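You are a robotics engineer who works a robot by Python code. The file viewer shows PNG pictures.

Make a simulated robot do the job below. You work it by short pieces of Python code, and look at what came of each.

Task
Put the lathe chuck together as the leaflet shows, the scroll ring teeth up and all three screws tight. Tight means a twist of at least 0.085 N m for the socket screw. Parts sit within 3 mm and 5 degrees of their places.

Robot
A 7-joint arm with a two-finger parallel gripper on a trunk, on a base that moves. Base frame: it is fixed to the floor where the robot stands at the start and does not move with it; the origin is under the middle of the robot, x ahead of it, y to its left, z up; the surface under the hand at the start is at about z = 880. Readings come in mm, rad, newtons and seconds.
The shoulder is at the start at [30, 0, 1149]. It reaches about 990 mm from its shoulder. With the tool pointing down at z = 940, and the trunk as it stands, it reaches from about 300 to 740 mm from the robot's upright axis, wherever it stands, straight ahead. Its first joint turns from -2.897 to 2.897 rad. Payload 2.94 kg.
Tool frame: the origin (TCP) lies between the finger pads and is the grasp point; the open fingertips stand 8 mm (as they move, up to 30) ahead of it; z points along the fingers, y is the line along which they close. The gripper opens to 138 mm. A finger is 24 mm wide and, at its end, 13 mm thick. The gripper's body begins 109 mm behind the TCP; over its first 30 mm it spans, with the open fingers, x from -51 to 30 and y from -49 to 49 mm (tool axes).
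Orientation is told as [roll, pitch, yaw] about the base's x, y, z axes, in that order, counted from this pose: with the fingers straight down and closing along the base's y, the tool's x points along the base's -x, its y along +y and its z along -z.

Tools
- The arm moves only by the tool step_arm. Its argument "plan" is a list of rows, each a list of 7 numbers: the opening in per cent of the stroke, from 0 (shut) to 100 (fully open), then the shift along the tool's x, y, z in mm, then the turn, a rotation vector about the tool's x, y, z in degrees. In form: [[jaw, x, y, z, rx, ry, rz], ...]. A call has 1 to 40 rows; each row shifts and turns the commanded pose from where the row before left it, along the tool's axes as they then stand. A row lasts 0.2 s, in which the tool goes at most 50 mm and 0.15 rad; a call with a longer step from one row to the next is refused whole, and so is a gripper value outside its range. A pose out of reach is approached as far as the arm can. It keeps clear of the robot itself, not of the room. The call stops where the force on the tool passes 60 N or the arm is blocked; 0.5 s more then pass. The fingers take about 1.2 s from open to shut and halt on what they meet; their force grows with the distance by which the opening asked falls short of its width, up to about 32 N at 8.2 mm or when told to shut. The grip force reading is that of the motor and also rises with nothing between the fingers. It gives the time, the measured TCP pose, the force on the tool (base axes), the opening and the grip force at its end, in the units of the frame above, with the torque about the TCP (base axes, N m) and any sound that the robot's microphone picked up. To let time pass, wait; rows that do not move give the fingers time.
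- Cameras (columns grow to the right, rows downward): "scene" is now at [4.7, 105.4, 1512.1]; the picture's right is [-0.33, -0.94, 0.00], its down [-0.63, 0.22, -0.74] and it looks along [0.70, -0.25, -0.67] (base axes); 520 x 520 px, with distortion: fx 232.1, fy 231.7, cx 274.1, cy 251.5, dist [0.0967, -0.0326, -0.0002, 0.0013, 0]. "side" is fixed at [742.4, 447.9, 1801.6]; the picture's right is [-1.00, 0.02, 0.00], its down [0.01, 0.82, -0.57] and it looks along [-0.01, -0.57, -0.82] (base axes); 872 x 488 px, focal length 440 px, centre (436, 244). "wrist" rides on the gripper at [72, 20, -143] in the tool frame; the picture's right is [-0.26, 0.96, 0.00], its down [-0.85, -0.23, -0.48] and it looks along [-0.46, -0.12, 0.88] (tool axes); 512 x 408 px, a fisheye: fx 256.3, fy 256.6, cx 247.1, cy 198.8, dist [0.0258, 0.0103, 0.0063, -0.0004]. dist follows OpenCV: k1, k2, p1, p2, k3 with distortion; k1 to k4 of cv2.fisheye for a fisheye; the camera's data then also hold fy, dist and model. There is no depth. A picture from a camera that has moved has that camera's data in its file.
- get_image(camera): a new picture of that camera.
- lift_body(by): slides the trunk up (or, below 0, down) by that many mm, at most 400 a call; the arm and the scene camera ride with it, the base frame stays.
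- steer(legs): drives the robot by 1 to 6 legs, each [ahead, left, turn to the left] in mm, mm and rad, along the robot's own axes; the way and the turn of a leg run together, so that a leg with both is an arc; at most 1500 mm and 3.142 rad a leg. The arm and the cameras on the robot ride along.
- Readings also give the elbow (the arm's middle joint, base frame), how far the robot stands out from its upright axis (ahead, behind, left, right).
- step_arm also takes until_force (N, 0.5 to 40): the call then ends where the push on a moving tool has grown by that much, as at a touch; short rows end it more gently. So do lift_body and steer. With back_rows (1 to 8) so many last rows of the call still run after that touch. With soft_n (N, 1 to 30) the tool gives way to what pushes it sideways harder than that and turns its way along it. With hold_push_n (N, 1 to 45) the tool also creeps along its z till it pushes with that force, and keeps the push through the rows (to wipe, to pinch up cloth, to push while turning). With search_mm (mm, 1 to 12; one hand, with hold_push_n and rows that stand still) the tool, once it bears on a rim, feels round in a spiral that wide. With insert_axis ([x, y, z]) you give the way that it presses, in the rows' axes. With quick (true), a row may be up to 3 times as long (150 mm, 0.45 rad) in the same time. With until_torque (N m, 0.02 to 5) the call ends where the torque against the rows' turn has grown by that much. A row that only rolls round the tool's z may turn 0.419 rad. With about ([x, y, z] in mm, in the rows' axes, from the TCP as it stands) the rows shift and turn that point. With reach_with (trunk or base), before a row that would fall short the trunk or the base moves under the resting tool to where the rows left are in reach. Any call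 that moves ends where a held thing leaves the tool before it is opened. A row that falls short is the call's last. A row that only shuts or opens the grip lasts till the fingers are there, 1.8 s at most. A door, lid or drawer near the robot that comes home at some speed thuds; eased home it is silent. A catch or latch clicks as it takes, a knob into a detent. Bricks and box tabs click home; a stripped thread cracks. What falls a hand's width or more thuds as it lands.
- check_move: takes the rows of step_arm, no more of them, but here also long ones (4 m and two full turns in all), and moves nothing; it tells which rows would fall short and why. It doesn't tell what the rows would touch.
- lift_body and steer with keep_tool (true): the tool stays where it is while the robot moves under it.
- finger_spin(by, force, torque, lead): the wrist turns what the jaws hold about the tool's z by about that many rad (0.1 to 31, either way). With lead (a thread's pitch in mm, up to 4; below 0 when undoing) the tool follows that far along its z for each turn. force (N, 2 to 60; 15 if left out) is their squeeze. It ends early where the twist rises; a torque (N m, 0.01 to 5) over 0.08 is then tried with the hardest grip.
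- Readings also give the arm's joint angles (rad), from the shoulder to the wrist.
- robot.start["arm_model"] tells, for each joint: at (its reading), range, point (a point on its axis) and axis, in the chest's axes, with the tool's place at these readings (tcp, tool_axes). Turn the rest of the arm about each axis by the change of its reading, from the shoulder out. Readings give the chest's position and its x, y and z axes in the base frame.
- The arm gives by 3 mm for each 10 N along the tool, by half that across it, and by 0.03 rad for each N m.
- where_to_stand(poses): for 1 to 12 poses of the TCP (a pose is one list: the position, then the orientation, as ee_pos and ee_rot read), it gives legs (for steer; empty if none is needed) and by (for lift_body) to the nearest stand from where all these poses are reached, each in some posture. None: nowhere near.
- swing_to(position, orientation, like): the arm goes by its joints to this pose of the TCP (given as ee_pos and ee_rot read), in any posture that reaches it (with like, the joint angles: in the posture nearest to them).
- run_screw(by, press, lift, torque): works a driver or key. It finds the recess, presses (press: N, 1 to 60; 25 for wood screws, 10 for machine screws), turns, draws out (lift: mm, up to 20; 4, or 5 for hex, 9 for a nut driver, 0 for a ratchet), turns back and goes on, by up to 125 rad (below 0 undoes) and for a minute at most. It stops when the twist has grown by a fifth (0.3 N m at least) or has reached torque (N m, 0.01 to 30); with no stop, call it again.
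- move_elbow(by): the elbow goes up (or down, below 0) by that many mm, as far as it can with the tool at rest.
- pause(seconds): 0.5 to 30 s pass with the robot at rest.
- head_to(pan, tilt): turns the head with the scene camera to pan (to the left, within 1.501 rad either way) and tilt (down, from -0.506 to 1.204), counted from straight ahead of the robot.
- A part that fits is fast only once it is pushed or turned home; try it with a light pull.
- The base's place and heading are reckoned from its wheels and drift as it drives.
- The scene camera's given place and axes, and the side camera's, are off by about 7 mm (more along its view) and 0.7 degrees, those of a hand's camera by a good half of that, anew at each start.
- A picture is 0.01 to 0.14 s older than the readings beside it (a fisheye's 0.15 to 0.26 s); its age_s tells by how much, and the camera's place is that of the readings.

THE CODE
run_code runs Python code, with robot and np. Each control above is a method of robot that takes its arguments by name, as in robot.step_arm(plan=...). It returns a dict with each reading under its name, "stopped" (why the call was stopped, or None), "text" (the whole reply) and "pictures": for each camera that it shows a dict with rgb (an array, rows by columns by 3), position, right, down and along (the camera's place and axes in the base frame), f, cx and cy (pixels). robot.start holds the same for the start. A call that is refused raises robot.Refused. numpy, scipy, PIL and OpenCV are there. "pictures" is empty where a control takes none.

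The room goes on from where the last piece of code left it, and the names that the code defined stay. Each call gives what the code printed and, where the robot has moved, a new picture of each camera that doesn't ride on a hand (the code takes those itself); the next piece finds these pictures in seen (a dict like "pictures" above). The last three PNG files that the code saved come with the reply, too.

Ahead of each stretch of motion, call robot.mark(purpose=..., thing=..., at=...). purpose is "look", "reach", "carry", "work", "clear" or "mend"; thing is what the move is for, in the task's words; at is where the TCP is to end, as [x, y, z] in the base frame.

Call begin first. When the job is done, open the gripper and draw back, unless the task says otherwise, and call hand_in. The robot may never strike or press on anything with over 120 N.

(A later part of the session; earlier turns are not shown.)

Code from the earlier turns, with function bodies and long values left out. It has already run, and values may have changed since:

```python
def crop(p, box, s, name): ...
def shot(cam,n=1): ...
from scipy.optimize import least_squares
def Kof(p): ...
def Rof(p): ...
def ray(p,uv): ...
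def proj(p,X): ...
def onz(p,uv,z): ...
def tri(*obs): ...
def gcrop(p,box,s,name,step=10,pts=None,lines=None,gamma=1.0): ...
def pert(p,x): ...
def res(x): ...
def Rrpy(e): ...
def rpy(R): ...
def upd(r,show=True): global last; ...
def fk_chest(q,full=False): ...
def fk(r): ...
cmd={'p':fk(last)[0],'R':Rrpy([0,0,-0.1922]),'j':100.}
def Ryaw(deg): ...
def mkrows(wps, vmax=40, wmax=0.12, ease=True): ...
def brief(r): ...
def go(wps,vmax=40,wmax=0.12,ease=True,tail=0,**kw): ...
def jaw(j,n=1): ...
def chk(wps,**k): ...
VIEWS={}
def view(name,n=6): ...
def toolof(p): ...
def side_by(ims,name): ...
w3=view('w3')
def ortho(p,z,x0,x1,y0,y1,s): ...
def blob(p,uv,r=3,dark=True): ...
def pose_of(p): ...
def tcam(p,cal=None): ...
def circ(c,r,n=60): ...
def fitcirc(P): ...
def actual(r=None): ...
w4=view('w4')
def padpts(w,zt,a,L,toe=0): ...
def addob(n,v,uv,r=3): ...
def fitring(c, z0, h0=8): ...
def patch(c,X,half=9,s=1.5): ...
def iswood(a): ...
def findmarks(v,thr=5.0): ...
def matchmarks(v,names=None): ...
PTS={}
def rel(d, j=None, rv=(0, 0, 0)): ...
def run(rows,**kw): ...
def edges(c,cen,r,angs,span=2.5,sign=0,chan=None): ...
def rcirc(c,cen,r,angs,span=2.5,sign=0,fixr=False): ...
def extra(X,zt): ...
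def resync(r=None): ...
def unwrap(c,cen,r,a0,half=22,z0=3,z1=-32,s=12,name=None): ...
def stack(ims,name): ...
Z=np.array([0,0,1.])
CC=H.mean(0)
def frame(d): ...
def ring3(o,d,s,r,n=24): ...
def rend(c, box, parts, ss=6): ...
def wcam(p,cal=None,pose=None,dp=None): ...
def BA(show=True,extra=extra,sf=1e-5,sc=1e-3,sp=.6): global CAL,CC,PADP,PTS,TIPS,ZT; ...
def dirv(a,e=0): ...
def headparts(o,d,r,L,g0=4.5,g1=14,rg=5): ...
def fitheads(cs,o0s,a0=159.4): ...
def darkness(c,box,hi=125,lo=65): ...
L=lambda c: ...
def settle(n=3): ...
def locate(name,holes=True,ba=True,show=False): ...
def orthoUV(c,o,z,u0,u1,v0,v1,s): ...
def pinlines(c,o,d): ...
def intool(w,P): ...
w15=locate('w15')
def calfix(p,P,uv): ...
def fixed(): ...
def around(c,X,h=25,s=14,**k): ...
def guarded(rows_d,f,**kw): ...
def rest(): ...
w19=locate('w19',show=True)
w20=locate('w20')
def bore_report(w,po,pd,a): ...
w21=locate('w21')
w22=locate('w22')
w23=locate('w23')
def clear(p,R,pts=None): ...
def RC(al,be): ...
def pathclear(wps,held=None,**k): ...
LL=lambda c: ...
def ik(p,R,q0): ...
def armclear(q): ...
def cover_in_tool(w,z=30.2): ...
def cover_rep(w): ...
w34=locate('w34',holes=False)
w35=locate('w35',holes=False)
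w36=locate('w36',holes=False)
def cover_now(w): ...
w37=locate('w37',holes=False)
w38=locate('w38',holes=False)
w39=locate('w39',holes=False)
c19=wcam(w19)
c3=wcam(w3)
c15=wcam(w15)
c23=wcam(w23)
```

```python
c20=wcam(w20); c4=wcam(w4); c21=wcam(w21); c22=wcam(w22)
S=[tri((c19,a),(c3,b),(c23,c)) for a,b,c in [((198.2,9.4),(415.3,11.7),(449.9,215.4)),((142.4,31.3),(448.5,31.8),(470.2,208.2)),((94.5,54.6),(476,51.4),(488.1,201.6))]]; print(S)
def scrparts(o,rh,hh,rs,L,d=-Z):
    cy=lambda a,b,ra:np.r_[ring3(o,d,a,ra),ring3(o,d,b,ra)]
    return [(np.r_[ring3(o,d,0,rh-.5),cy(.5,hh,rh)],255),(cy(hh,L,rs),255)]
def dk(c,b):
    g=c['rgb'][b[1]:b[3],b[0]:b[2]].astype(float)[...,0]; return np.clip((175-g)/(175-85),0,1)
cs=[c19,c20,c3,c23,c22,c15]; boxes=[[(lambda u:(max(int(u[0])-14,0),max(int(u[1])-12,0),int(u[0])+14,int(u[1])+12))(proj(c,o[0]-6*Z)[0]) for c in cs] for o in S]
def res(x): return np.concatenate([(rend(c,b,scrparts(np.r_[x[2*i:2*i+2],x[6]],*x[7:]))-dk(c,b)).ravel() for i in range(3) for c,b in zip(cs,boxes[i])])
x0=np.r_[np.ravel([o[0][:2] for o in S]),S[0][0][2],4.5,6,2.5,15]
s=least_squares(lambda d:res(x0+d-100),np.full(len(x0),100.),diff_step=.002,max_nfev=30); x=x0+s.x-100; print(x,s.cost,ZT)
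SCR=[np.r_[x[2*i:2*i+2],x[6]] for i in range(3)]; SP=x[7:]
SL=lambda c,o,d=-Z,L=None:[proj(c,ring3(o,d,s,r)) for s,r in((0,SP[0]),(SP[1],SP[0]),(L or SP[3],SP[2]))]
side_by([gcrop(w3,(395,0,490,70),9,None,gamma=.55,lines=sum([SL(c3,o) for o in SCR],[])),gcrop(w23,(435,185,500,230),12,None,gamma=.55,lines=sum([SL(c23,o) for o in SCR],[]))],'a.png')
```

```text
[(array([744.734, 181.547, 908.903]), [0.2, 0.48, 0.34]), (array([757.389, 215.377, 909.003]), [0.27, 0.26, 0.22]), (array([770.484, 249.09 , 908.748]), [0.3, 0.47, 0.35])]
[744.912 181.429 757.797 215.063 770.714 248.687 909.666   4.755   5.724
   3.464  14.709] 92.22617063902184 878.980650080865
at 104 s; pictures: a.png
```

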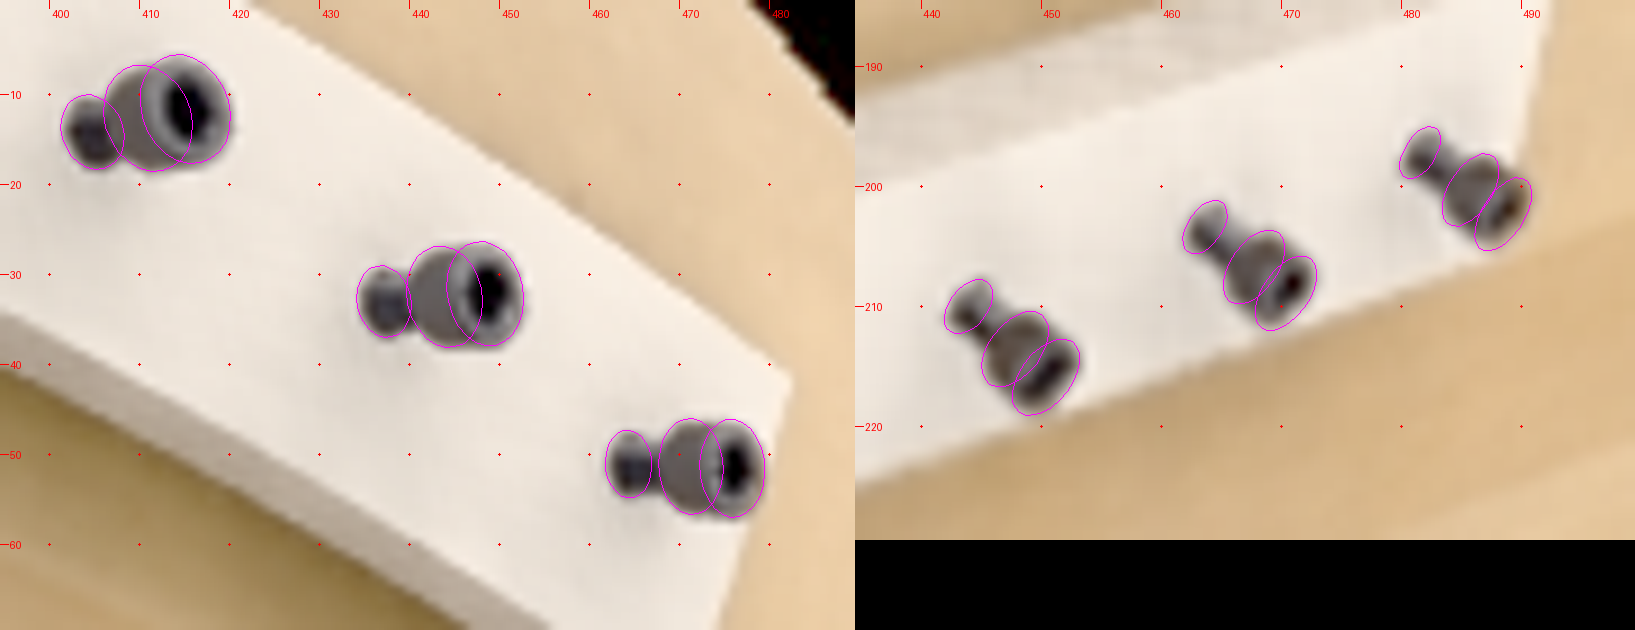

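```python
robot.mark(purpose='clear',thing='cover',at=[605,-15,1050])
r=run([rel([0,0,0],50)])
w40=locate('w40',holes=False); cover_now(w40)
tg=SCR[0].copy(); tg[2]=944
robot.mark(purpose='reach',thing='first screw',at=[float(tg[0]),float(tg[1]),933.7])
go([(cmd['p']+[0,0,32],None,None),([650,50,1052],None,30),([730,160,1000],None,16),(tg+[0,0,15],None,None),(tg,Ryaw(4.5),None)],vmax=32,tail=3)
w41=locate('w41',holes=False); c41=wcam(w41); findmarks('w41',6)
gcrop(w41,(0,0,512,408),2.5,'a.png',step=50)
gcrop(w41,(205,135,305,215),12,'b.png',gamma=.6,lines=SL(c41,SCR[0]))
```

```text
t 105.6 stop: None | cmd [ 604.5  -14.3 1018.1] [0.  0.  3.6] | ee [606.1, -16.3, 1020.3] [0.1 0.1 3.3] | fk [ 605.1  -15.6 1018.7] [0.1 0.1 3.5]
   F [1.2, 0.0, 0.1] T [0.02, -0.02, -0.06] w 69.2 g 0.0 q [-0.305, 0.257, 0.108, 2.007, -0.033, 0.881, 0.178] trunk [-369.0, 85.0] chest [171.9, -97.2, 1148.7]
    {'mean force': [-0.25, 0.15, -3.24], "joints allow a turn about the tool's z of": [2.967, -4.189]}
cost 456.7 cal [0.725 2.602 1.018] [-0.186 -0.4    0.362] sd [0.163 0.138 0.453] [0.019 0.019 0.048] zt 878.95 0.46 pad [11.797 32.567  0.563  1.702] tips [ 7.703 19.93  22.372 29.22 ] CC [605.044 -15.349 979.269] 56.02 [167.506  47.55  -72.526]
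w40 marks 73 read [ 605.92  -16.55 1019.82] fit [ 606.19  -16.1  1019.87] [0.1  0.09 3.4 ]
rim [ 0.1  -0.41] (64.59, 0.21, 73) hole [ 0.37 -0.27] 3.59 boss [ 0.11 -0.23]
t 108.8 stop: None | cmd [744.9 181.4 944. ] [0.  0.  4.5] | ee [746.2, 180.0, 944.6] [ 0.1 -0.1  4.2] | fk [745.  179.9 943.2] [ 0.2 -0.   4.4]
   F [0.4, -0.6, 1.2] T [-0.01, 0.0, 0.04] w 22.6 g 0.0 q [-0.586, 0.855, 0.141, 1.241, -0.119, 1.052, 0.469] trunk [-369.0, 85.0] chest [171.9, -97.2, 1148.6]
    {'mean force': [-0.32, -0.1, -0.43], "joints allow a turn about the tool's z of": [2.967, -3.84]}
cost 480.9 cal [0.73  2.554 0.98 ] [-0.194 -0.397  0.349] sd [0.16  0.134 0.45 ] [0.018 0.019 0.047] zt 878.97 0.46 pad [11.798 32.58   0.569  1.699] tips [ 7.695 19.918 22.36  29.201] CC [605.065 -15.347 979.306] 56.03 [167.518  47.557 -72.517]
w41 marks 75 read [745.96 180.01 944.36] fit [745.85 179.29 943.8 ] [0.22 0.05 4.4 ]
at 109 s; pictures: scene, side, a.png, b.png
```

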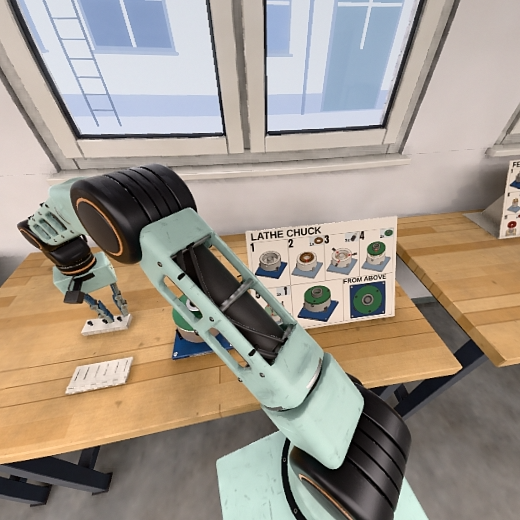

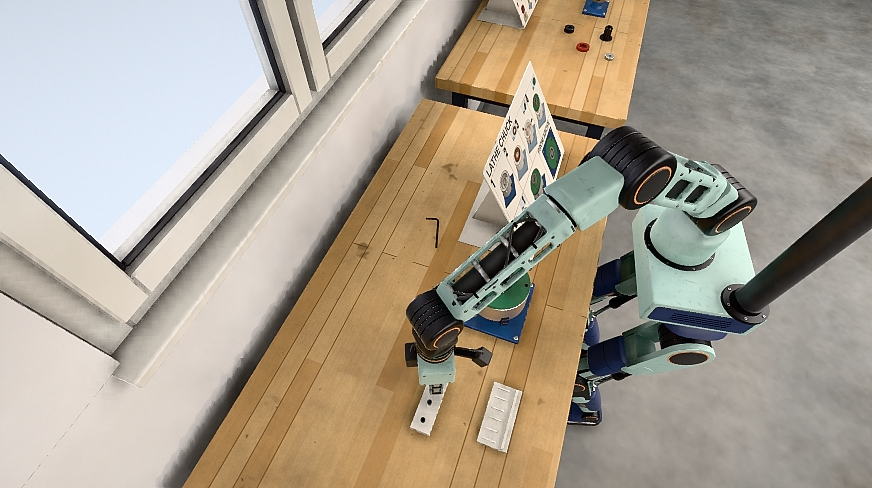

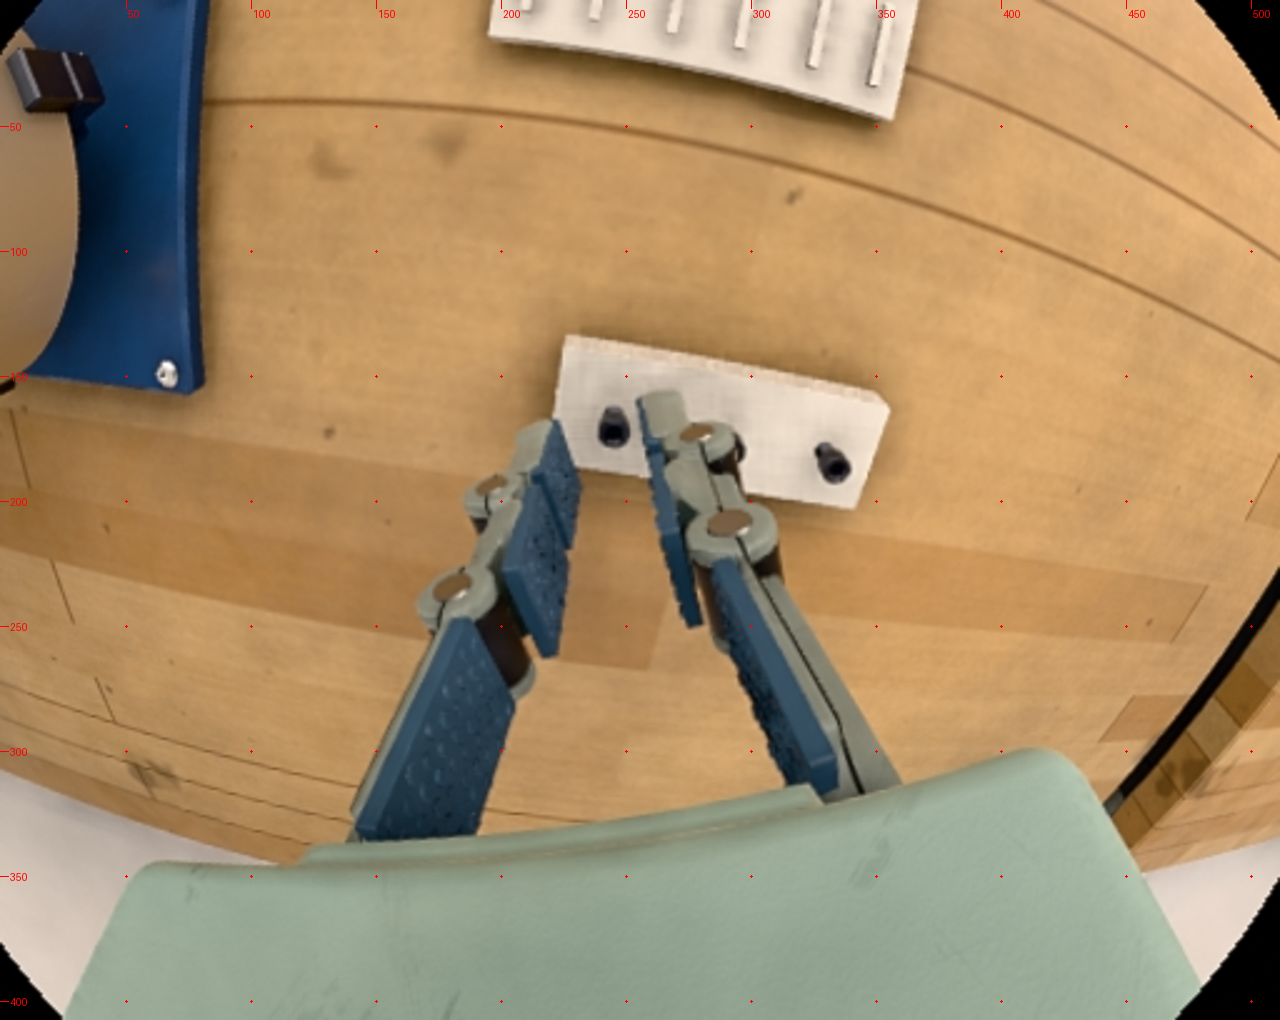

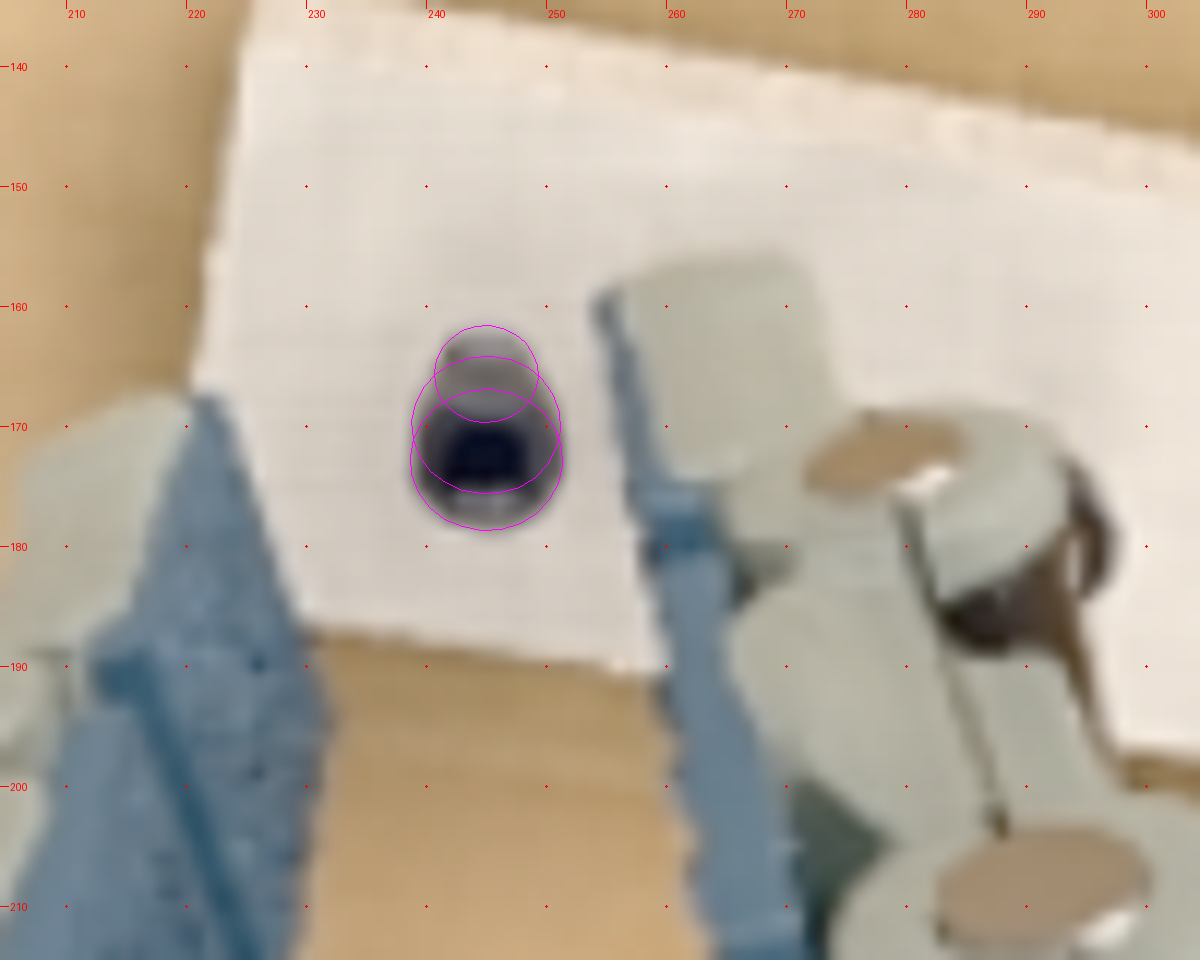

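```python
t0=tcam(w41)
for w_,uvs in [(22.6,[(223,167.6),(232.6,194.5),(253.5,159.3)]),(16.3,[(227.6,166.2),(236.6,193.5),(249,160.7)])]:
    f=lambda z:(proj(t0,[[11.8,-w_/2-.28,z[0]],[-11.8,-w_/2-.28,z[0]],[11.8,w_/2+.28,z[0]]])-uvs).ravel(); s=least_squares(f,[29.]); print(w_,s.x,s.fun.round(1))
tg=SCR[0].copy(); tg[2]=933.2; d=tg-w41['pose'][0]; print(d)
r=run([rel(d*[.7,.7,.35]),rel(d*[.3,.3,.4]),rel(d*[0,0,.25],13)]+settle(3))
w42=locate('w42',holes=False); print(intool(w42,SCR[0]))
gcrop(w42,(205,145,285,215),12,'b.png',gamma=.6,lines=SL(wcam(w42),SCR[0]))
```

```text
22.6 [28.511] [-0.5 -0.5 -0.5  0.7  0.3 -0.5]
16.3 [28.525] [-0.9 -0.2 -0.5  0.6  0.4 -0.8]
[ -0.936   2.143 -10.603]
t 110.1 stop: None | cmd [744.  183.6 933.4] [0.  0.  4.5] | ee [745.1, 180.3, 933.8] [ 0.2 -0.1  4.2] | fk [743.5 182.5 932.4] [0.3 0.  4.3]
   F [-0.7, -0.6, 0.4] T [0.0, 0.0, 0.01] w 17.5 g 0.1 q [-0.59, 0.869, 0.141, 1.248, -0.12, 1.031, 0.475] trunk [-369.0, 85.0] chest [171.9, -97.2, 1148.6]
    {'mean force': [-0.2, 0.05, -0.05], "joints allow a turn about the tool's z of": [2.967, -3.84]}
cost 503.9 cal [0.693 2.564 1.068] [-0.197 -0.392  0.359] sd [0.158 0.132 0.448] [0.017 0.018 0.045] zt 878.98 0.46 pad [11.794 32.558  0.542  1.696] tips [ 7.723 19.958 22.398 29.254] CC [605.054 -15.349 979.276] 56.01 [167.507  47.544 -72.531]
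w42 marks 75 read [744.73 180.44 933.63] fit [744.71 181.45 933.15] [0.25 0.01 4.35]
[-0.201 -0.141 23.483]
at 110 s; pictures: scene, side, b.png
```

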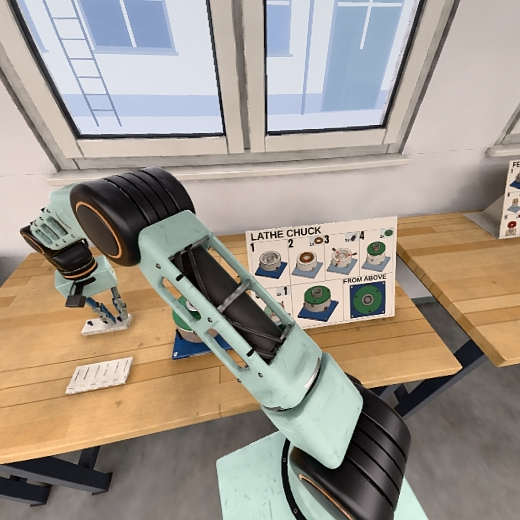

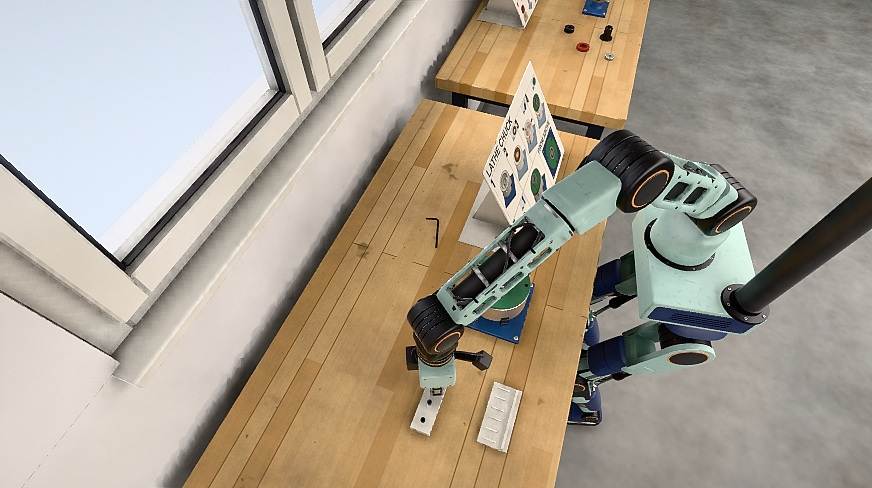

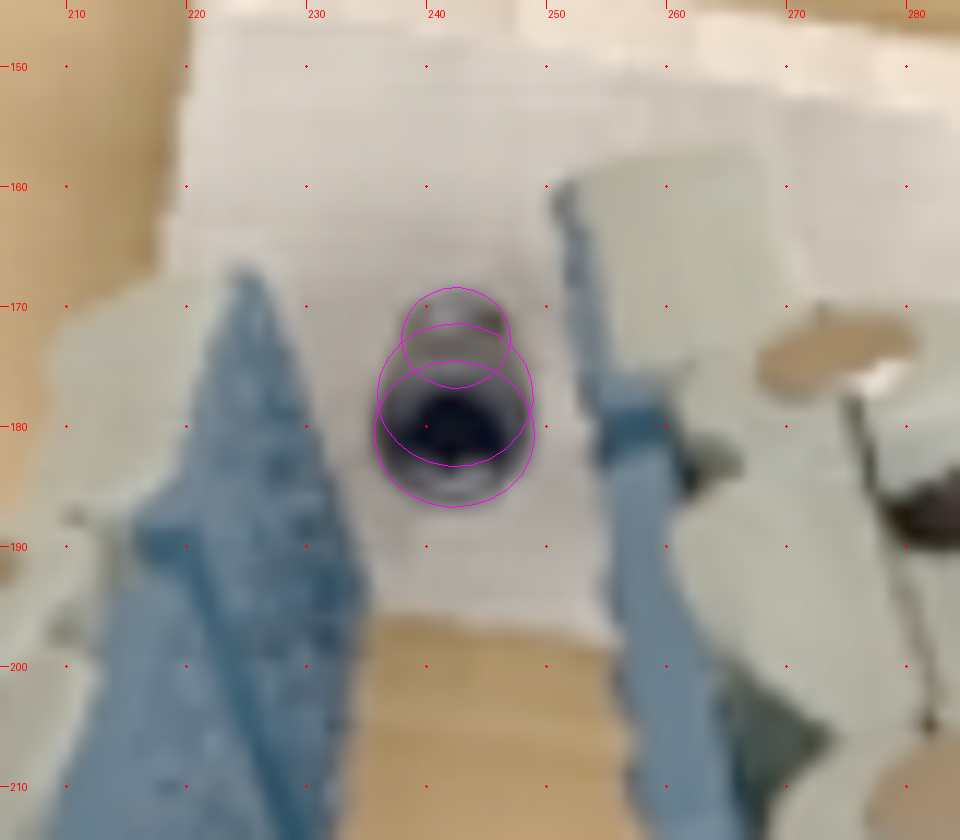

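```python
r=run([rel([0,0,0],0)]+settle(2)); w43=locate('w43',holes=False)
assert 7<r['width']<12
ZC=CC[2]+9.2
tg=np.r_[PTS['hA'][:2]+[.2,-.15],ZC+59]
robot.mark(purpose='carry',thing='first screw',at=[float(tg[0]),float(tg[1]),1030])
go([(cmd['p']+[0,0,10],None,None),(cmd['p']+[0,0,28],None,None),([680,135,1035],None,None),([585,50,1064],None,None),(tg+[2,8,10],None,None),(tg,None,None)],vmax=24,tail=3)
w44=locate('w44',holes=False); c44=wcam(w44); t44=tcam(w44); cover_now(w44)
so=np.array([-.2,0,23.5])
side_by([gcrop(w43,(215,145,275,205),12,None,gamma=.55,lines=SL(tcam(w43),so,Z)),gcrop(w44,(215,145,275,205),12,None,gamma=.55,lines=SL(t44,so,Z,30)+[proj(c44,circ(PTS['hA']+9.2*Z,3.5,20))])],'b.png')
gcrop(w44,(0,0,512,408),2.5,'a.png',step=50)
t,R=w44['pose']; a,b=fixed(); o=t+R@so; side_by([around(c,o-20*Z,16,22,lines=SL(c,o,-Z,30)) for c in (a,b)],'c.png')
```

```text
t 111.3 stop: None | cmd [744.  183.6 933.4] [0.  0.  4.5] | ee [745.1, 180.3, 933.8] [ 0.2 -0.1  4.2] | fk [743.5 182.5 932.4] [0.3 0.  4.3]
   F [0.0, 0.0, 0.5] T [-0.01, 0.03, 0.02] w 10.2 g 32.3 q [-0.59, 0.869, 0.141, 1.248, -0.12, 1.031, 0.475] trunk [-369.0, 85.0] chest [171.9, -97.2, 1148.6]
    {'mean force': [-0.03, -0.17, 0.04], "joints allow a turn about the tool's z of": [2.967, -3.84]}
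cost 520.3 cal [0.663 2.576 1.135] [-0.199 -0.388  0.369] sd [0.156 0.129 0.446] [0.017 0.018 0.044] zt 878.98 0.46 pad [11.79  32.541  0.522  1.695] tips [ 7.747 19.992 22.432 29.303] CC [605.044 -15.351 979.247] 55.99 [167.496  47.533 -72.544]
w43 marks 64 read [744.78 180.45 933.63] fit [744.71 181.37 933.29] [0.25 0.02 4.35]
t 115.4 stop: None | cmd [ 550.6   -3.4 1047.4] [0.  0.  4.5] | ee [550.7, -4.4, 1047.1] [-0.1  0.1  4.3] | fk [ 549.4   -4.2 1047. ] [-0.1  0.1  4.5]
   F [1.0, -0.3, -0.4] T [0.01, 0.0, 0.04] w 10.2 g 32.4 q [-0.36, 0.086, 0.11, 2.136, -0.014, 0.922, 0.208] trunk [-369.0, 85.0] chest [171.9, -97.2, 1148.6]
    {'mean force': [0.04, 0.11, 0.04], "joints allow a turn about the tool's z of": [2.793, -3.142]}
cost 530.2 cal [0.664 2.571 1.137] [-0.2   -0.39   0.367] sd [0.156 0.129 0.445] [0.017 0.018 0.044] zt 878.98 0.46 pad [11.79  32.541  0.52   1.695] tips [ 7.746 19.988 22.428 29.297] CC [605.048 -15.346 979.237] 55.99 [167.497  47.533 -72.544]
w44 marks 63 read [ 550.47   -5.04 1046.91] fit [ 550.33   -4.96 1047.42] [-0.09  0.08  4.37]
rim [-0.64  0.53] (65.38, 0.28, 67) hole [-0.76 -0.8 ] 2.43 boss [ 0.65 -0.14]
at 115 s; pictures: scene, side, b.png, a.png, c.png
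```

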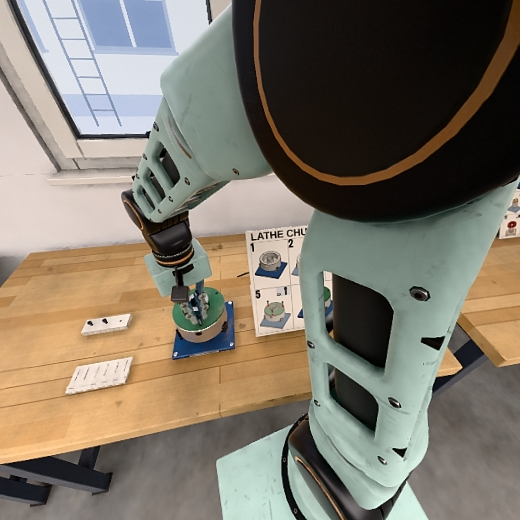

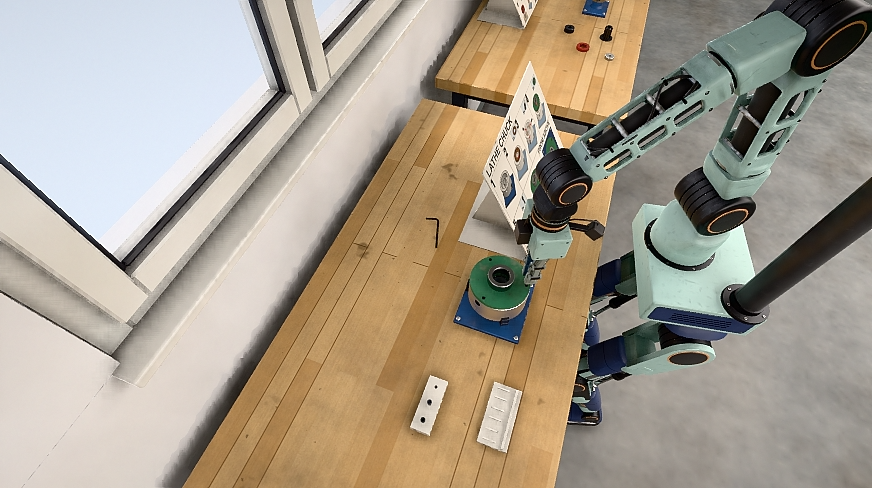

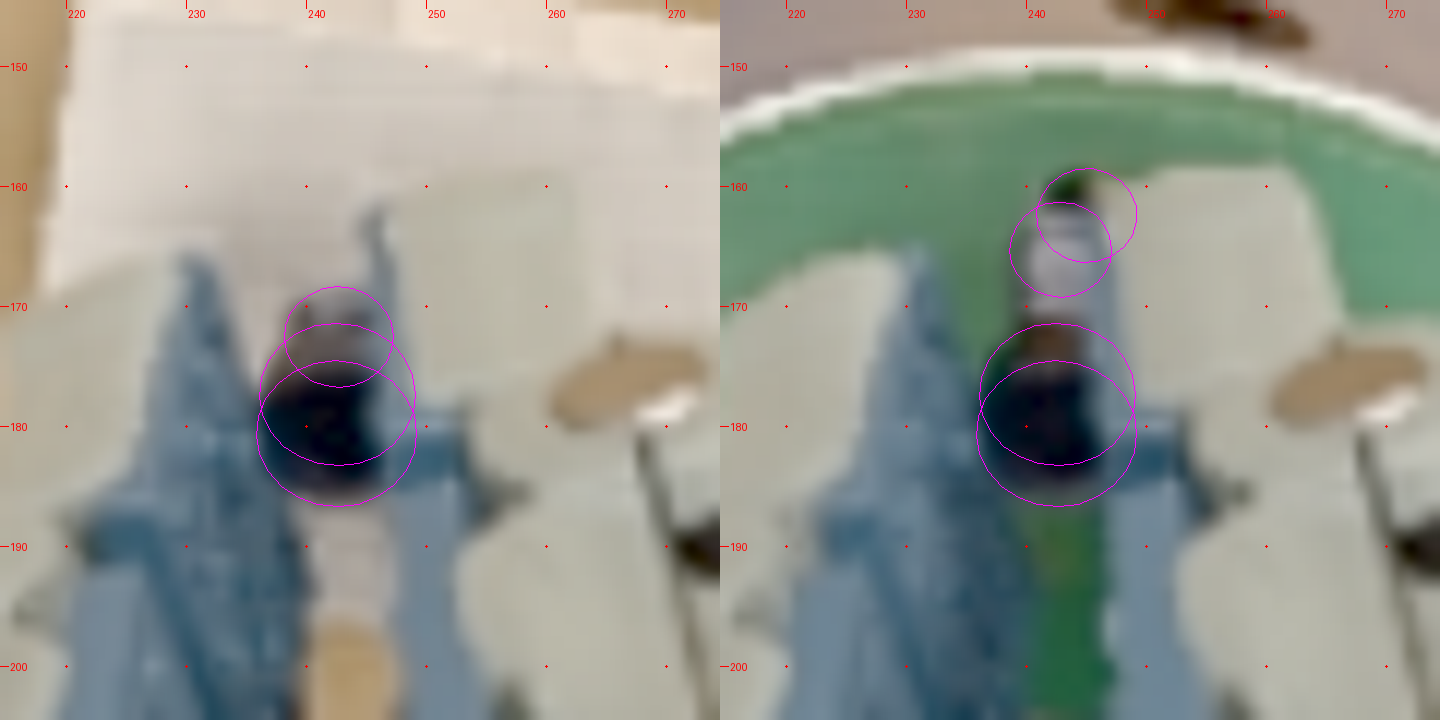

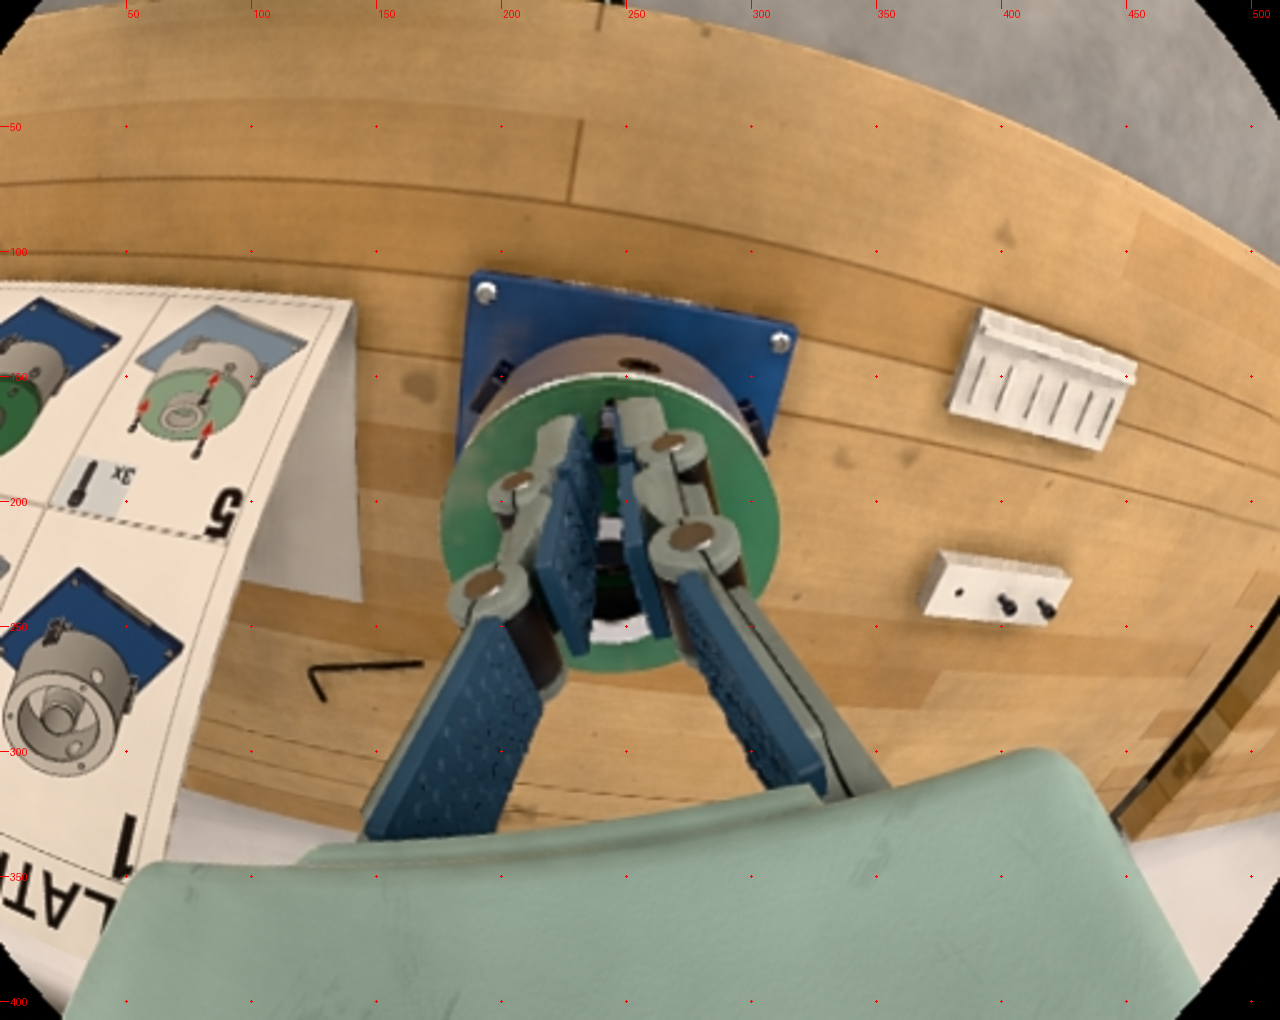

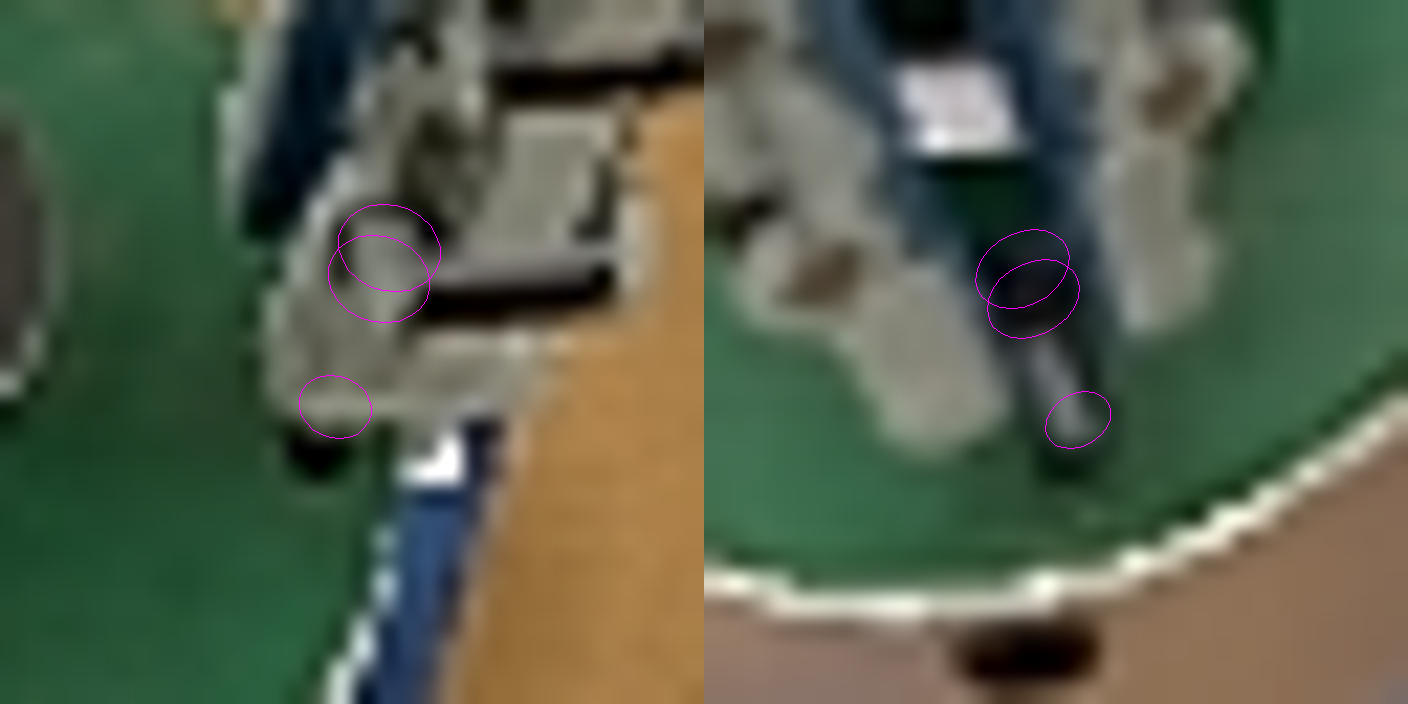

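```python
HOLE={k:np.r_[PTS['h'+k][:2]+[.15,-.2],ZC] for k in 'ABC'}
def tiperr(w,k,so):
    t,R=w['pose']; e=HOLE[k]-(t+R@(so+[0,0,30.7])); print('hole - tip',e.round(2)); return e
e=tiperr(w44,'A',so)
r=run([rel([e[0]*.7,e[1]*.7,-1.5]),rel([e[0]*.3,e[1]*.3,-1.3])]+settle(3))
w45=locate('w45',holes=False); e=tiperr(w45,'A',so)
gcrop(w45,(215,145,275,205),12,'a.png',gamma=.55,lines=SL(tcam(w45),so,Z,30)+[proj(wcam(w45),circ(HOLE['A'],3.5,20))])
if np.linalg.norm(e[:2])<0.8:
    r=guarded([np.r_[e[:2],-1.]]+[-1.5*Z]*12,3); print(r['text'].split('\n')[-1]); rest()
    w46=locate('w46',holes=False); e=tiperr(w46,'A',so)
    gcrop(w46,(215,145,275,205),12,'b.png',gamma=.55,lines=SL(tcam(w46),so,Z,30)[:2]+[proj(wcam(w46),circ(HOLE['A'],3.5,20))])
```

```text
hole - tip [ 0.11  1.6  -4.77]
t 116.5 stop: None | cmd [ 550.7   -1.8 1044.6] [0.  0.  4.5] | ee [552.3, -3.5, 1044.4] [-0.1  0.1  4.3] | fk [ 551.    -2.1 1044.1] [-0.1 -0.1  4.5]
   F [0.1, 0.6, 0.1] T [0.0, 0.01, 0.0] w 10.2 g 31.9 q [-0.363, 0.094, 0.112, 2.136, -0.016, 0.911, 0.213] trunk [-369.0, 85.0] chest [171.9, -97.2, 1148.6]
    {'mean force': [0.6, 0.06, -0.18], "joints allow a turn about the tool's z of": [2.793, -3.142]}
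cost 540.5 cal [0.664 2.571 1.142] [-0.201 -0.389  0.369] sd [0.156 0.129 0.445] [0.017 0.018 0.044] zt 879.0 0.45 pad [11.79  32.54   0.519  1.695] tips [ 7.748 19.992 22.432 29.303] CC [605.052 -15.319 979.238] 55.98 [167.494  47.532 -72.546]
w45 marks 65 read [ 551.74   -2.54 1044.05] fit [ 551.44   -3.03 1044.31] [-0.09  0.05  4.38]
hole - tip [-1.01 -0.33 -1.67]
at 117 s; pictures: scene, side, a.png
```

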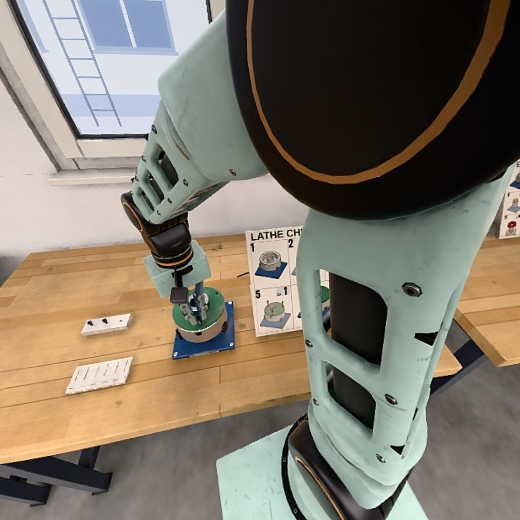

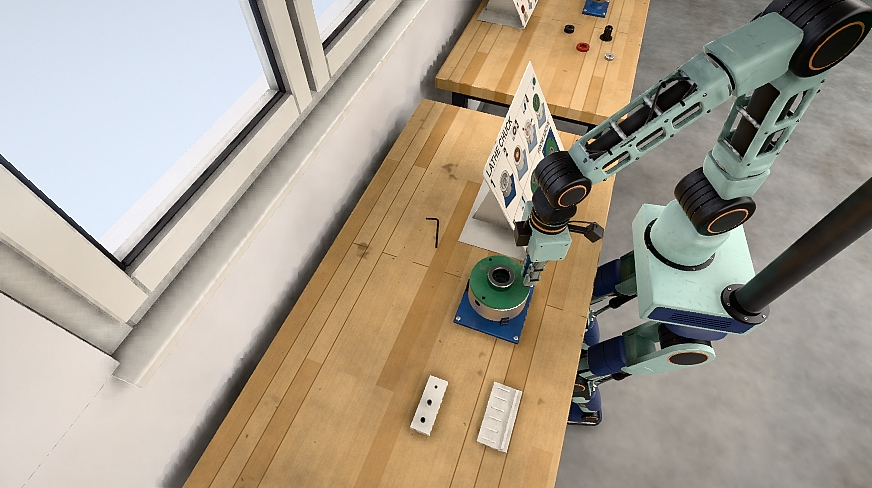

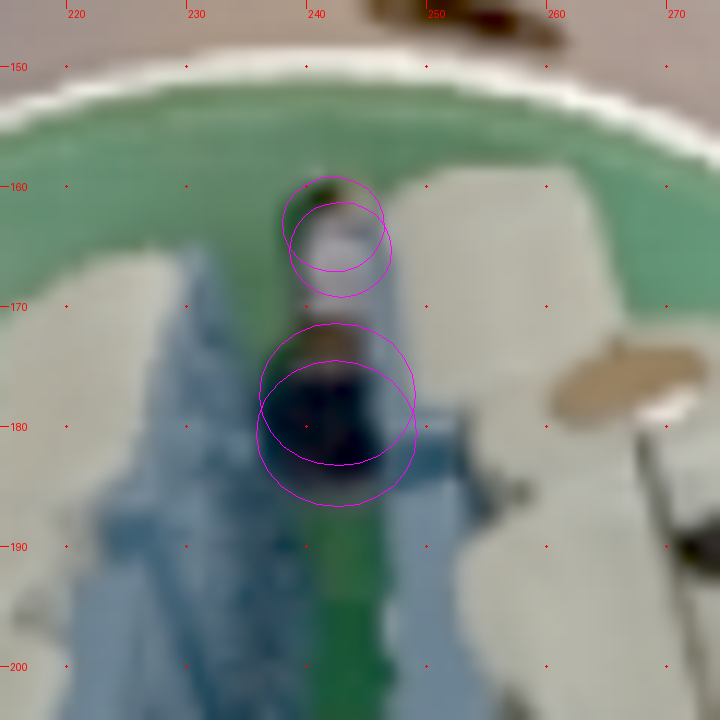

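```python
r=guarded([np.r_[e[:2]*.9,-.5]]+[-1*Z]*3+[-1.5*Z]*11,3); rest()
w46=locate('w46',holes=False); e=tiperr(w46,'A',so)
gcrop(w46,(215,145,275,205),12,'b.png',gamma=.55,lines=SL(tcam(w46),so,Z,30)[:2]+[proj(wcam(w46),circ(HOLE['A'],3.5,20))])
```

```text
t 119.8 stop: None | cmd [ 549.8   -2.1 1024.6] [0.  0.  4.5] | ee [551.8, -3.5, 1023.8] [-0.1  0.1  4.3] | fk [ 549.5   -2.9 1023.4] [-0.1  0.1  4.5]
   F [-0.7, 0.0, -1.0] T [-0.02, -0.04, 0.02] w 10.2 g 32.5 q [-0.363, 0.127, 0.112, 2.166, -0.021, 0.852, 0.218] trunk [-369.0, 85.0] chest [172.0, -97.2, 1148.6]
    {"joints allow a turn about the tool's z of": [2.793, -3.316]}
mean F [-0.19, 0.01, -0.15] T [0.02, 0.01, 0.01] w 10.2
cost 549.8 cal [0.667 2.569 1.15 ] [-0.201 -0.391  0.37 ] sd [0.156 0.129 0.445] [0.017 0.018 0.043] zt 879.0 0.45 pad [11.79  32.537  0.517  1.695] tips [ 7.75  19.994 22.433 29.304] CC [605.048 -15.305 979.222] 55.98 [167.493  47.53  -72.547]
w46 marks 71 read [ 551.06   -3.33 1023.67] fit [ 551.02   -3.61 1024.33] [-0.09  0.09  4.36]
hole - tip [-0.56  0.25 18.32]
at 120 s; pictures: scene, side, b.png
```

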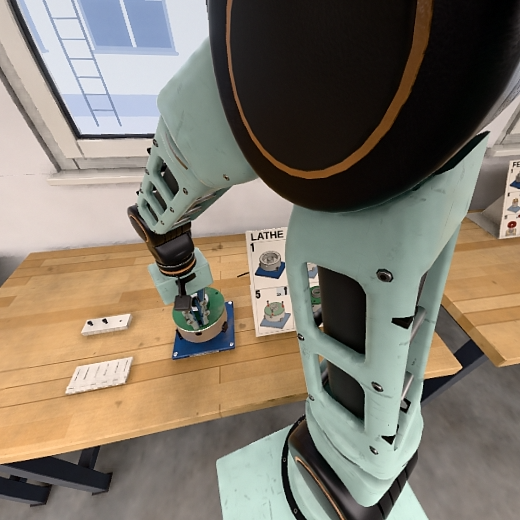

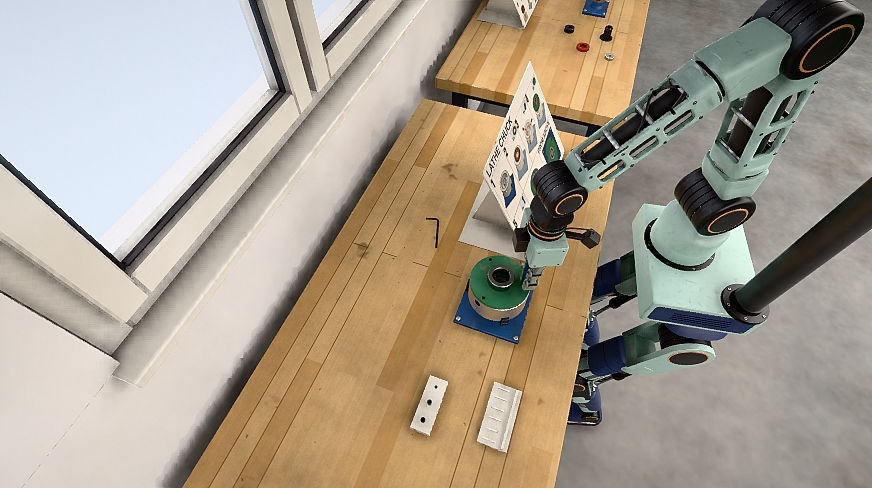

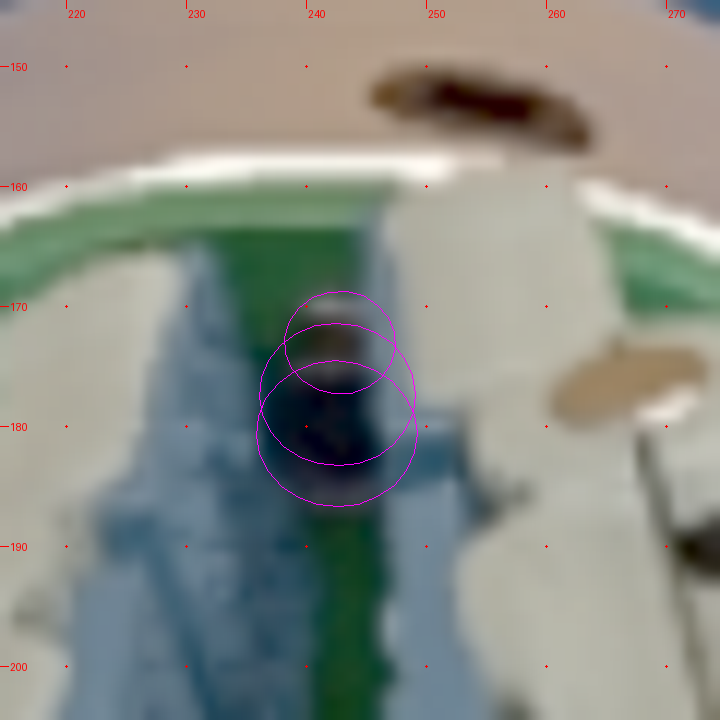

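```python
r=guarded([np.r_[-.4,.15,-1.]]+[-1*Z]*5,2.5); rest()
w47=locate('w47',holes=False); e=tiperr(w47,'A',so); print('head gap',w47['pose'][0][2]-29.3-ZC)
gcrop(w47,(215,145,275,205),12,'b.png',gamma=.55,lines=SL(tcam(w47),so,Z,30)[:2]+[proj(wcam(w47),circ(HOLE['A'],3.5,20))])
p=w47['pose'][0]
for k in 'ABC': print(k,[(y,min(clear(np.r_[HOLE[k][:2],1018],Ryaw(y)).values())) for y in range(-180,180,20)])
```

```text
t 121.8 stop: stopped in row 5: the force on the tool changed by as much as was asked; the commanded pose now lies on the row's line, as far along as the tool got | cmd [ 549.4   -1.9 1021.9] [0.  0.  4.5] | ee [550.6, -3.9, 1021.6] [0.1 0.1 4.3] | fk [ 549.9   -2.7 1021.1] [-0.1  0.   4.5]
   F [0.6, 0.2, -0.1] T [0.0, 0.03, 0.01] w 9.5 g 31.8 q [-0.363, 0.131, 0.112, 2.169, -0.021, 0.843, 0.218] trunk [-369.0, 85.0] chest [171.9, -97.2, 1148.6]
    {"joints allow a turn about the tool's z of": [2.793, -3.316], 'stopped in row 5': "the force on the tool changed by as much as was asked; the commanded pose now lies on the row's line, as far along as the tool got"}
mean F [-0.04, -0.2, -0.04] T [0.03, 0.02, 0.03] w 9.5
cost 560.3 cal [0.67  2.572 1.156] [-0.201 -0.393  0.371] sd [0.156 0.128 0.444] [0.016 0.017 0.043] zt 878.98 0.45 pad [11.79  32.534  0.516  1.696] tips [ 7.75  19.994 22.434 29.304] CC [605.039 -15.306 979.202] 55.98 [167.491  47.528 -72.549]
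w47 marks 64 read [ 550.37   -3.36 1020.93] fit [ 550.6    -3.33 1021.4 ] [-0.04  0.09  4.35]
hole - tip [-0.13 -0.08 21.24]
head gap 3.655297670883556
A [(-180, 108.0), (-160, 108.0), (-140, 109.0), (-120, 114.0), (-100, 116.0), (-80, 124.0), (-60, 115.0), (-40, 109.0), (-20, 108.0), (0, 108.0), (20, 108.0), (40, 109.0), (60, 115.0), (80, 116.0), (100, 94.0), (120, 89.0), (140, 79.0), (160, 94.0)]
B [(-180, 140.0), (-160, 136.0), (-140, 129.0), (-120, 134.0), (-100, 147.0), (-80, 141.0), (-60, 130.0), (-40, 131.0), (-20, 141.0), (0, 140.0), (20, 142.0), (40, 144.0), (60, 116.0), (80, 100.0), (100, 94.0), (120, 90.0), (140, 110.0), (160, 141.0)]
C [(-180, 43.0), (-160, 46.0), (-140, 39.0), (-120, 37.0), (-100, 51.0), (-80, 54.0), (-60, 45.0), (-40, 36.0), (-20, 45.0), (0, 43.0), (20, 46.0), (40, 49.0), (60, 57.0), (80, 35.0), (100, 9.0), (120, 5.0), (140, 21.0), (160, 45.0)]
at 122 s; pictures: scene, side, b.png
```

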